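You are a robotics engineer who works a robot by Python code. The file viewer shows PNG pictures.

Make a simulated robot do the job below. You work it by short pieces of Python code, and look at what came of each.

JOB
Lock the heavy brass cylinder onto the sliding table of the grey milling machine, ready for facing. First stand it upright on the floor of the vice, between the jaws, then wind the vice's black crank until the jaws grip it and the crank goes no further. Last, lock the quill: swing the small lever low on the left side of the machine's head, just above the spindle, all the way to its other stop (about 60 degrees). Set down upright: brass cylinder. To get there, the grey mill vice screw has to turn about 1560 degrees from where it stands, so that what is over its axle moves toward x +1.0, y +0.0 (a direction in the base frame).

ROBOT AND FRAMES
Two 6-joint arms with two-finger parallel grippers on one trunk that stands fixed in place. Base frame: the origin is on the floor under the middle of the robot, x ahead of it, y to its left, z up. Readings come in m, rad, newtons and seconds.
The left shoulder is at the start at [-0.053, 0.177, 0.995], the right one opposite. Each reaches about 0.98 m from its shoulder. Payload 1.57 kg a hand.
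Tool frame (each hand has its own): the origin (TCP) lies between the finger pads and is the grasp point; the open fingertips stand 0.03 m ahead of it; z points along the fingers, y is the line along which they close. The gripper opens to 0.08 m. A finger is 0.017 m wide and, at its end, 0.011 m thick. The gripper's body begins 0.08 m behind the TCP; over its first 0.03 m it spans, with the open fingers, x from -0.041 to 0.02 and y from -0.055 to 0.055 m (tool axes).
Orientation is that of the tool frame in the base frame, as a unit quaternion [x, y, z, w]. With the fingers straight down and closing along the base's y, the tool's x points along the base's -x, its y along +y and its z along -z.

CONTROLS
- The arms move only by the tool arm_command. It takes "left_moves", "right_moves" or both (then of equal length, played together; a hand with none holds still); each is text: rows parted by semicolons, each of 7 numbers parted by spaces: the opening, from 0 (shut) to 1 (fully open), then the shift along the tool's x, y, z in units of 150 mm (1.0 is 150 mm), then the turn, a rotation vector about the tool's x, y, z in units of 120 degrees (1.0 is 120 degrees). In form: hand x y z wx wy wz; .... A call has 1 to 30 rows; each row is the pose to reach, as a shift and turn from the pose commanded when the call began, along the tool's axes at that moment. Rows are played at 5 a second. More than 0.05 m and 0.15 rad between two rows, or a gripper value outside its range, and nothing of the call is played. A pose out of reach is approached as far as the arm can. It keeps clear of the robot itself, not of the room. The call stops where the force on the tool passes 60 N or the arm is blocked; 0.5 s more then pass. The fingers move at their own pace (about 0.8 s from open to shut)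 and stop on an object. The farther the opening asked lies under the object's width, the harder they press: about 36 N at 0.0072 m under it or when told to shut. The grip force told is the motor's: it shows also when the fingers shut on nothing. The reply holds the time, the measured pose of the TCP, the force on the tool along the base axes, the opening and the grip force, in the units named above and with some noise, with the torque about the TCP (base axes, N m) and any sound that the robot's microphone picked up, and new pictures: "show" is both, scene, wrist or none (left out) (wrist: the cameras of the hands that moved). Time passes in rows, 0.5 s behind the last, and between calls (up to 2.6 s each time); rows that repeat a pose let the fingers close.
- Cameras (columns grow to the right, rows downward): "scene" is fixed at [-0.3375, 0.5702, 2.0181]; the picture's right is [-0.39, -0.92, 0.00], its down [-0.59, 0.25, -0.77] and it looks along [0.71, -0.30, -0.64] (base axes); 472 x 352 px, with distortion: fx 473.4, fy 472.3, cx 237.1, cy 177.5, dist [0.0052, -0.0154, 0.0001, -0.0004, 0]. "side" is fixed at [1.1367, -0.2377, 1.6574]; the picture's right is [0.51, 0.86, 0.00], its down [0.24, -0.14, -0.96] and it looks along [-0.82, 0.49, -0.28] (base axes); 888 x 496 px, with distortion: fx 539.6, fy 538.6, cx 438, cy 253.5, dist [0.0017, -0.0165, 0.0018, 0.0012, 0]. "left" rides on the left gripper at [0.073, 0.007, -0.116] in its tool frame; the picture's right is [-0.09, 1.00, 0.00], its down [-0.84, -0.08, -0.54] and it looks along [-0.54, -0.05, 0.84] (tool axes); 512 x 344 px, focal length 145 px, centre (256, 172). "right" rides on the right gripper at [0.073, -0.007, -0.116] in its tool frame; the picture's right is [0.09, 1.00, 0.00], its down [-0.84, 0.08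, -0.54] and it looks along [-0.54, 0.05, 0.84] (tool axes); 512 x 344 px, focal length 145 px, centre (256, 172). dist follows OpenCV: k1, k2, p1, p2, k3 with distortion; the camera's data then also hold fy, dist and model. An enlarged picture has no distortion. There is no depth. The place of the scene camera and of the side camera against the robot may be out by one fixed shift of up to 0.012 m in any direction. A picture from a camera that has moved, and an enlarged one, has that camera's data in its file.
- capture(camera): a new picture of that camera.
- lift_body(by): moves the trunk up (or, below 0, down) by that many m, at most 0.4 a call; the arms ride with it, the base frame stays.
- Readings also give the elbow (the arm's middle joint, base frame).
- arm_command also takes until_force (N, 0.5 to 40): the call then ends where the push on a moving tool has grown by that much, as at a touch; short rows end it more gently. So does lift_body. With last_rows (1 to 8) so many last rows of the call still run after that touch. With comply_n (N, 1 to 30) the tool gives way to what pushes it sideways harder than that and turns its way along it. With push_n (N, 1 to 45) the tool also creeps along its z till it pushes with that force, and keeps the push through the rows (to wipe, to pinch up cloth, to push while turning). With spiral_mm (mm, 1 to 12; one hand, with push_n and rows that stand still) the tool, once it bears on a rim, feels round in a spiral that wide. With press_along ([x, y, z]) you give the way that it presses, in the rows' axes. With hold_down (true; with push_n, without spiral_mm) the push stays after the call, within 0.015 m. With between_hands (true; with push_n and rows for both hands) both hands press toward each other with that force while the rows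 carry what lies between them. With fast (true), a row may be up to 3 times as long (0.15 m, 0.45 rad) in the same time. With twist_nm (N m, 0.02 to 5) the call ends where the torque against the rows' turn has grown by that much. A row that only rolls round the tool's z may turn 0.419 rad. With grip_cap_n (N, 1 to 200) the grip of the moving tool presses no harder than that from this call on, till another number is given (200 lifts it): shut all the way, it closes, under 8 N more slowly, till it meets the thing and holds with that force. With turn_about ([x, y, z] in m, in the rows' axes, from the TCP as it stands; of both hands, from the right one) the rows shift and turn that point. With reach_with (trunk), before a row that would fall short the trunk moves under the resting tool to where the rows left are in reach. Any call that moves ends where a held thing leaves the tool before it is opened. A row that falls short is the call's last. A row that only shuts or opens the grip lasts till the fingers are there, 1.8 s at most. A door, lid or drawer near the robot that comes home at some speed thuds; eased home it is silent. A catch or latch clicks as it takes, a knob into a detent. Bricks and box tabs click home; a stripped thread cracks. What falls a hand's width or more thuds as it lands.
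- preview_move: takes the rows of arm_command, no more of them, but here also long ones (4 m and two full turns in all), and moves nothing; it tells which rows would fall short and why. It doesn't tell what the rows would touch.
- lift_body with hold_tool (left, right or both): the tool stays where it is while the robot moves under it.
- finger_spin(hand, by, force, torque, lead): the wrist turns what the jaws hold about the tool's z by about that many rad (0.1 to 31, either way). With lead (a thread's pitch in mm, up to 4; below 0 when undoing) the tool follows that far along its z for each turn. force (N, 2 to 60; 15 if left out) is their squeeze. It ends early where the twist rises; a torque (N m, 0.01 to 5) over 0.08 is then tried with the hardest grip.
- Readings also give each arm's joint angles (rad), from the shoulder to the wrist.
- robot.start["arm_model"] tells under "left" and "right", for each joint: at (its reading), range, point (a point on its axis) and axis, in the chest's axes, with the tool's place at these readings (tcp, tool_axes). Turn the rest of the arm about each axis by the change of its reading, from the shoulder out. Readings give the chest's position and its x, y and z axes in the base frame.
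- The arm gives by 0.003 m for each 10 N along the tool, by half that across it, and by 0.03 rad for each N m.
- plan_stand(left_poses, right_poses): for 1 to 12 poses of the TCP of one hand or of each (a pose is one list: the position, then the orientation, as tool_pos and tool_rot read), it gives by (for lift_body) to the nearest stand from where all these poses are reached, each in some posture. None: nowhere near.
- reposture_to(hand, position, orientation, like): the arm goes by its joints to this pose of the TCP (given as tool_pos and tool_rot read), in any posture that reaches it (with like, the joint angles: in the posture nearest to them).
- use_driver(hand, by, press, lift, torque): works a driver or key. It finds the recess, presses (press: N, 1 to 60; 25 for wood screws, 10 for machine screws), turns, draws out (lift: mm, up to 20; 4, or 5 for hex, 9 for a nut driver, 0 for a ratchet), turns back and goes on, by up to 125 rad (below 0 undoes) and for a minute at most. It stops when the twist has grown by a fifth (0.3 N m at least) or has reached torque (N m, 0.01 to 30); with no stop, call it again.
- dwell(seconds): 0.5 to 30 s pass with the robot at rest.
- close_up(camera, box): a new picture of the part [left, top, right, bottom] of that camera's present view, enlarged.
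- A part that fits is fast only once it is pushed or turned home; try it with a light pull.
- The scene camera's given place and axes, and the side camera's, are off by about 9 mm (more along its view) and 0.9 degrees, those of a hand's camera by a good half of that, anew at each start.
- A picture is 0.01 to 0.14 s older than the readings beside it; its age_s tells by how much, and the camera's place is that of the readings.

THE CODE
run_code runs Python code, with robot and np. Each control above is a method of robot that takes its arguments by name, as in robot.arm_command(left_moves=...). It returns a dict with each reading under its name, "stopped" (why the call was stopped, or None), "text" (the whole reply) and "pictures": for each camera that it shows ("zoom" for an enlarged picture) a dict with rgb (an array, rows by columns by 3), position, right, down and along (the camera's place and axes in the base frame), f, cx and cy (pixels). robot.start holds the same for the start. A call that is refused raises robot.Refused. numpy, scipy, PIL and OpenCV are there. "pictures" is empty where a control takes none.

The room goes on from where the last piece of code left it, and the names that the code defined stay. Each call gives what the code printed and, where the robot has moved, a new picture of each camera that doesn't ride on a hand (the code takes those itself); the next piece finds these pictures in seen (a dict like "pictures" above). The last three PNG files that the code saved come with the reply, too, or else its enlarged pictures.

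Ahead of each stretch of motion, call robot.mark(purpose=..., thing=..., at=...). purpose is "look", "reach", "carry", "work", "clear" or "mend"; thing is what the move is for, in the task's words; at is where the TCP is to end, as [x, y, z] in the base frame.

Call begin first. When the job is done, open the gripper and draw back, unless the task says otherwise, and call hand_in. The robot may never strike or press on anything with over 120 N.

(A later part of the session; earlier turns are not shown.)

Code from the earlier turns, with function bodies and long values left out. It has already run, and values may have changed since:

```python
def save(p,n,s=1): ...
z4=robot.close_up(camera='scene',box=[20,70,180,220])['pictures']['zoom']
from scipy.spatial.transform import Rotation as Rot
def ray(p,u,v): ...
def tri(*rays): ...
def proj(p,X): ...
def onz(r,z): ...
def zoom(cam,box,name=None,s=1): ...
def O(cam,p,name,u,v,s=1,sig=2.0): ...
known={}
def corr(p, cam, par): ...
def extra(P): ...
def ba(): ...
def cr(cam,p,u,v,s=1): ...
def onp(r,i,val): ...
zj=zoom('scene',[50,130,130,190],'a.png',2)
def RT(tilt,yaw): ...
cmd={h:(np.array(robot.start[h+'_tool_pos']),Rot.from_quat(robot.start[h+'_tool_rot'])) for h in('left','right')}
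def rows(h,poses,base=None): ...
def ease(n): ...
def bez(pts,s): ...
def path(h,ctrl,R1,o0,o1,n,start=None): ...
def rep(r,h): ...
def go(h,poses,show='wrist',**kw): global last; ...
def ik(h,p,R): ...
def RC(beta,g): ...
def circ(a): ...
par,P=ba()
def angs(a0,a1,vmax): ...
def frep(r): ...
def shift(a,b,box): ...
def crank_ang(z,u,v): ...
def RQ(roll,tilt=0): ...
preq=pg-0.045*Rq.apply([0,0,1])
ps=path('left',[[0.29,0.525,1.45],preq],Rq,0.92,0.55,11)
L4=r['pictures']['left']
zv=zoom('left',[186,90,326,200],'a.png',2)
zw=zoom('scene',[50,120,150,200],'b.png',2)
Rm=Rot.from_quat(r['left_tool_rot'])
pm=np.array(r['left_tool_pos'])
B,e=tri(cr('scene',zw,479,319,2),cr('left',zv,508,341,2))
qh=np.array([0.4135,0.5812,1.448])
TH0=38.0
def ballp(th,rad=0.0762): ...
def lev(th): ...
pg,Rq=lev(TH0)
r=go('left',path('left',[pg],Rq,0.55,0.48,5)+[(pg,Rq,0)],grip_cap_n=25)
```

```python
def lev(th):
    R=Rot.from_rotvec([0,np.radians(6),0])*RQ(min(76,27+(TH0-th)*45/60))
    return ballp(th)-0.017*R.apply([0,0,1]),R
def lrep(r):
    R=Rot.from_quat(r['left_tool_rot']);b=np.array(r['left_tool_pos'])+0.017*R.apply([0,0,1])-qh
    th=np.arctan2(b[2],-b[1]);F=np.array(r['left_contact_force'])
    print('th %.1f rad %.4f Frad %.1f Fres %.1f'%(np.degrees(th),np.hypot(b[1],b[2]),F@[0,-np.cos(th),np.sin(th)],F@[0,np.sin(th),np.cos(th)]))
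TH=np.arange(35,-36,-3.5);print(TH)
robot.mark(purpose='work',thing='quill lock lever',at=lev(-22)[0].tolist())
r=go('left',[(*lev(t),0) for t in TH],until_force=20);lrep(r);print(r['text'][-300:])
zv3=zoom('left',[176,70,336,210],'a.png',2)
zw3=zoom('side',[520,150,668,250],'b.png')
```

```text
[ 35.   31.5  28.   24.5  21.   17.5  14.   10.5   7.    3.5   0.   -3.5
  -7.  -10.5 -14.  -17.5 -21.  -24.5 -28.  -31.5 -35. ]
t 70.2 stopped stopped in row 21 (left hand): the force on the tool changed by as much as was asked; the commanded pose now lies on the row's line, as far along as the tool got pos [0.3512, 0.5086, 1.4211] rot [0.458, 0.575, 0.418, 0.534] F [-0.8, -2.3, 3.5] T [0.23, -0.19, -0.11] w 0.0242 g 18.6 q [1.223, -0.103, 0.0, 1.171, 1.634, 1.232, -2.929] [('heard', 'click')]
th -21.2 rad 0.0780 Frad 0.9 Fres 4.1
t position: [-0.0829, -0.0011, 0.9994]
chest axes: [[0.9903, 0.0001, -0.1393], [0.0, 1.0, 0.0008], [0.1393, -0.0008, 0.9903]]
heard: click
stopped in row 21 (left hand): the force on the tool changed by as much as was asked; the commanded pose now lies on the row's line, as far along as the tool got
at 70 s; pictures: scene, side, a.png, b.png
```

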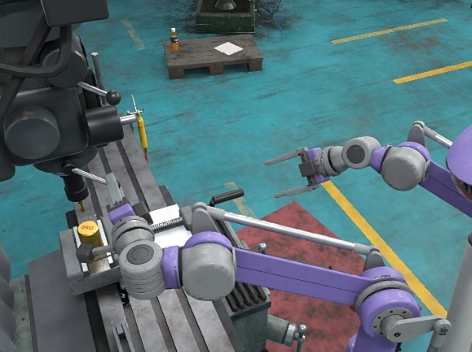

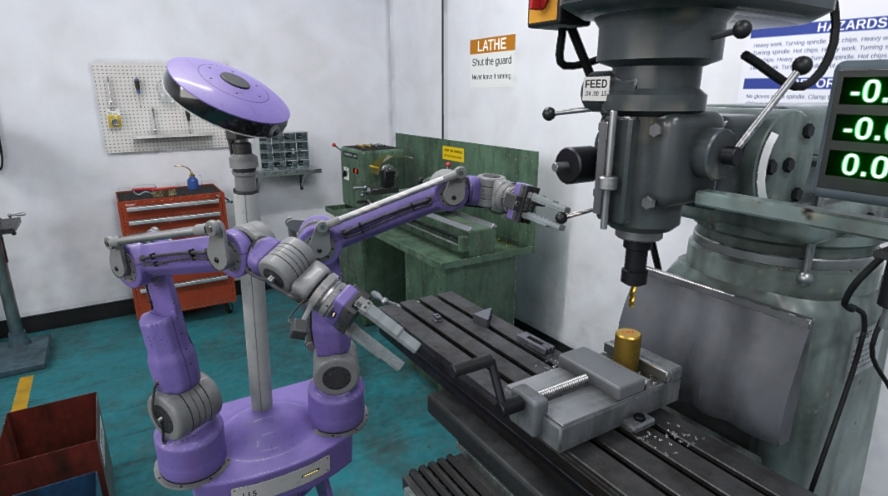

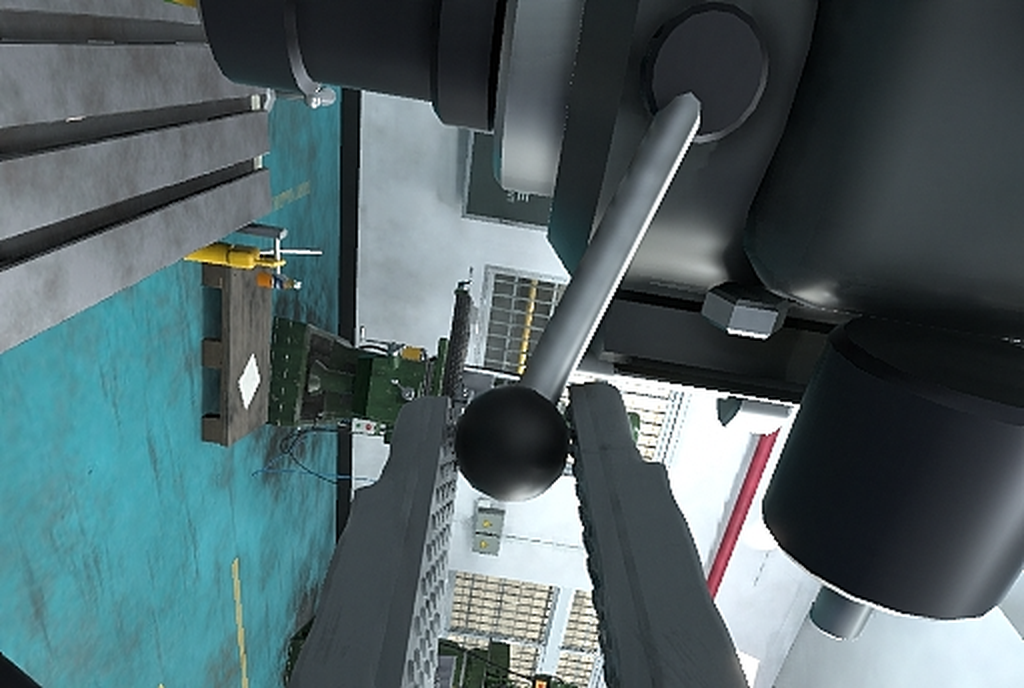

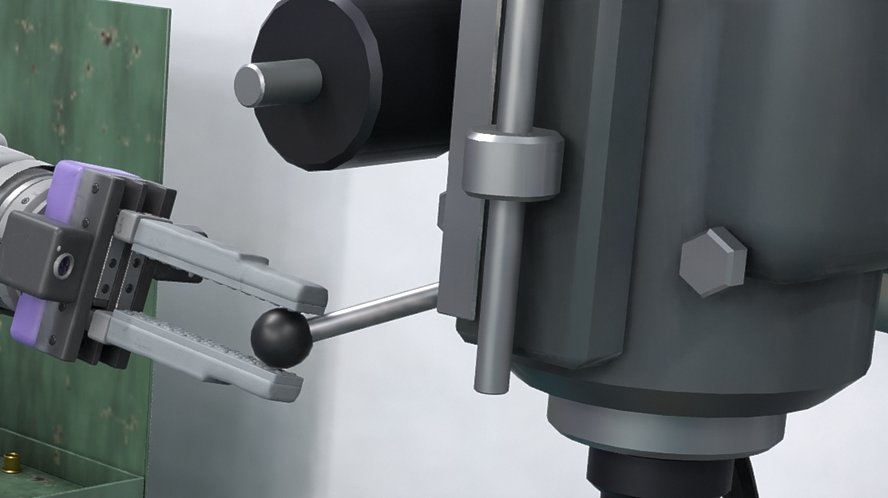

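```python
p0,Rl=lev(-21.5);cmd['left']=(p0,lev(-33)[1]);
Rl=Rot.from_quat(r['left_tool_rot']);cmd['left']=(p0,Rl)
pe=p0-0.10*Rl.apply([0,0,1])+[0,0.0,0]
ps=[(p0,Rl,0.7)]+path('left',[pe],Rl,0.7,1.0,8)
pv=robot.preview_move(left_moves=rows('left',ps))['text'];print(pv)
if pv.startswith('every'):
    robot.mark(purpose='clear',thing='quill lock lever',at=pe.tolist())
    r=go('left',ps)
    zw4=zoom('side',[520,150,668,250],'a.png')
    zx=zoom('side',[410,290,700,490],'b.png')
    zy=zoom('scene',[40,120,200,280],'c.png',2)
```

```text
every row is in reach
t 73.8 stopped None pos [0.2529, 0.5079, 1.4304] rot [0.459, 0.586, 0.412, 0.526] F [-0.1, -0.2, 0.3] T [0.02, -0.01, 0.0] w 0.0793 g 0.1 q [1.503, -0.169, 0.0, 1.154, 1.604, 1.501, -2.902] []
at 74 s; pictures: scene, side, a.png, b.png, c.png
```

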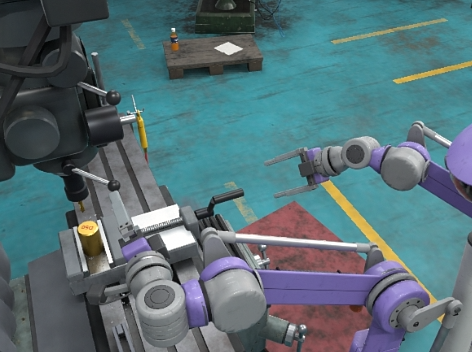

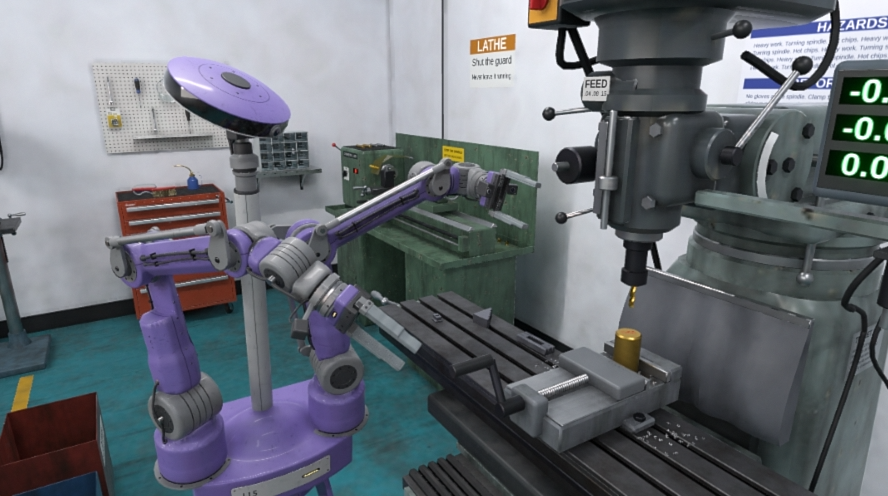

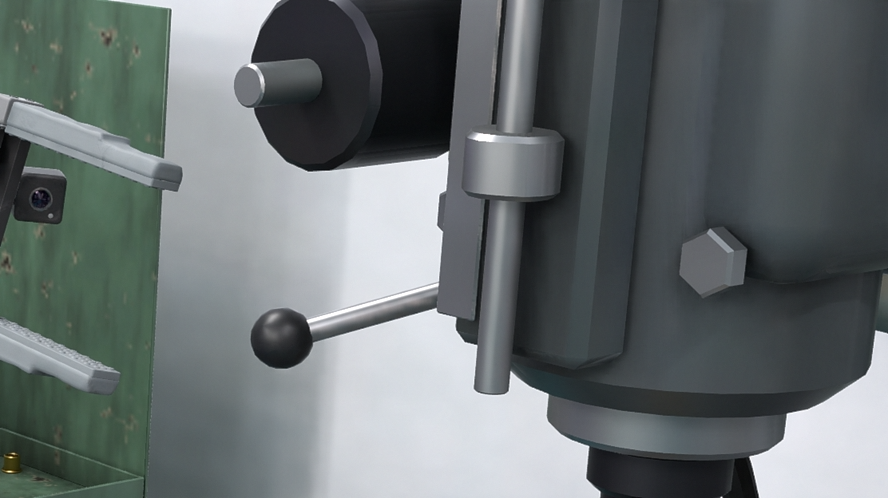

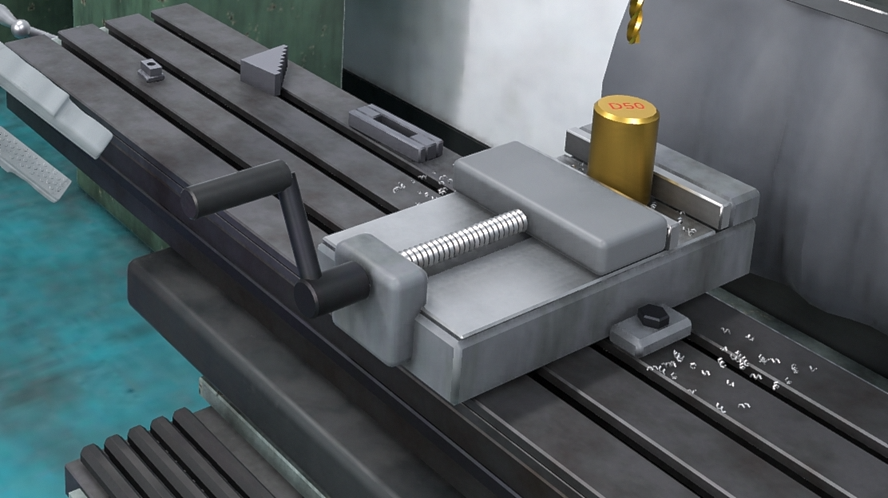

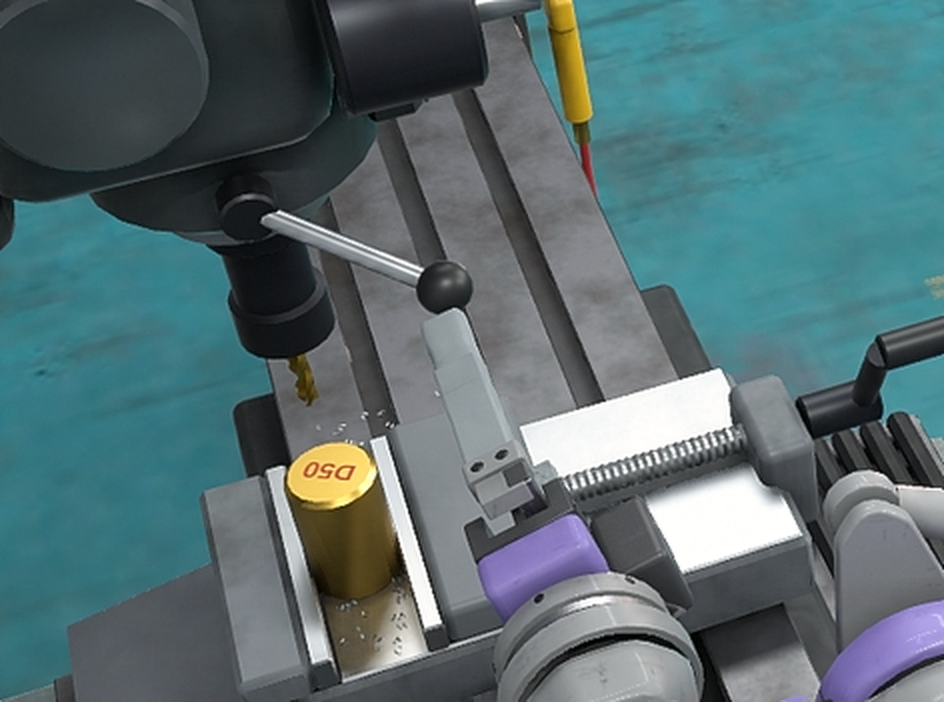

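```python
b,e=tri(cr('side',zw4,281,338),cr('scene',zy,445,287,2));h=P['qh']
f=lambda b:np.degrees(np.arctan2((b-h)[2],-(b-h)[1]))
print(b,e,'lever swing',f(B)-f(b))
print('crank',1440+crank_ang(zx,189,203)[0])
print('cyl top',tri(cr('side',zx,627,106),cr('scene',zy,330,471,2)),'after placing',P['cyl2'])
```

```text
[0.3684 0.5106 1.4199] [0.00023312351090091084, 0.00023312351090086988] lever swing 59.80037208006867
crank 1592.9627410132257
cyl top (array([0.4996, 0.5824, 1.2055]), [0.00024049084374562325, 0.0002404908437454522]) after placing [0.498  0.5775 1.2054]
at 74 s; pictures: none, as the robot has not moved
```

Request:
hand_in()

```text
Handed in.
```

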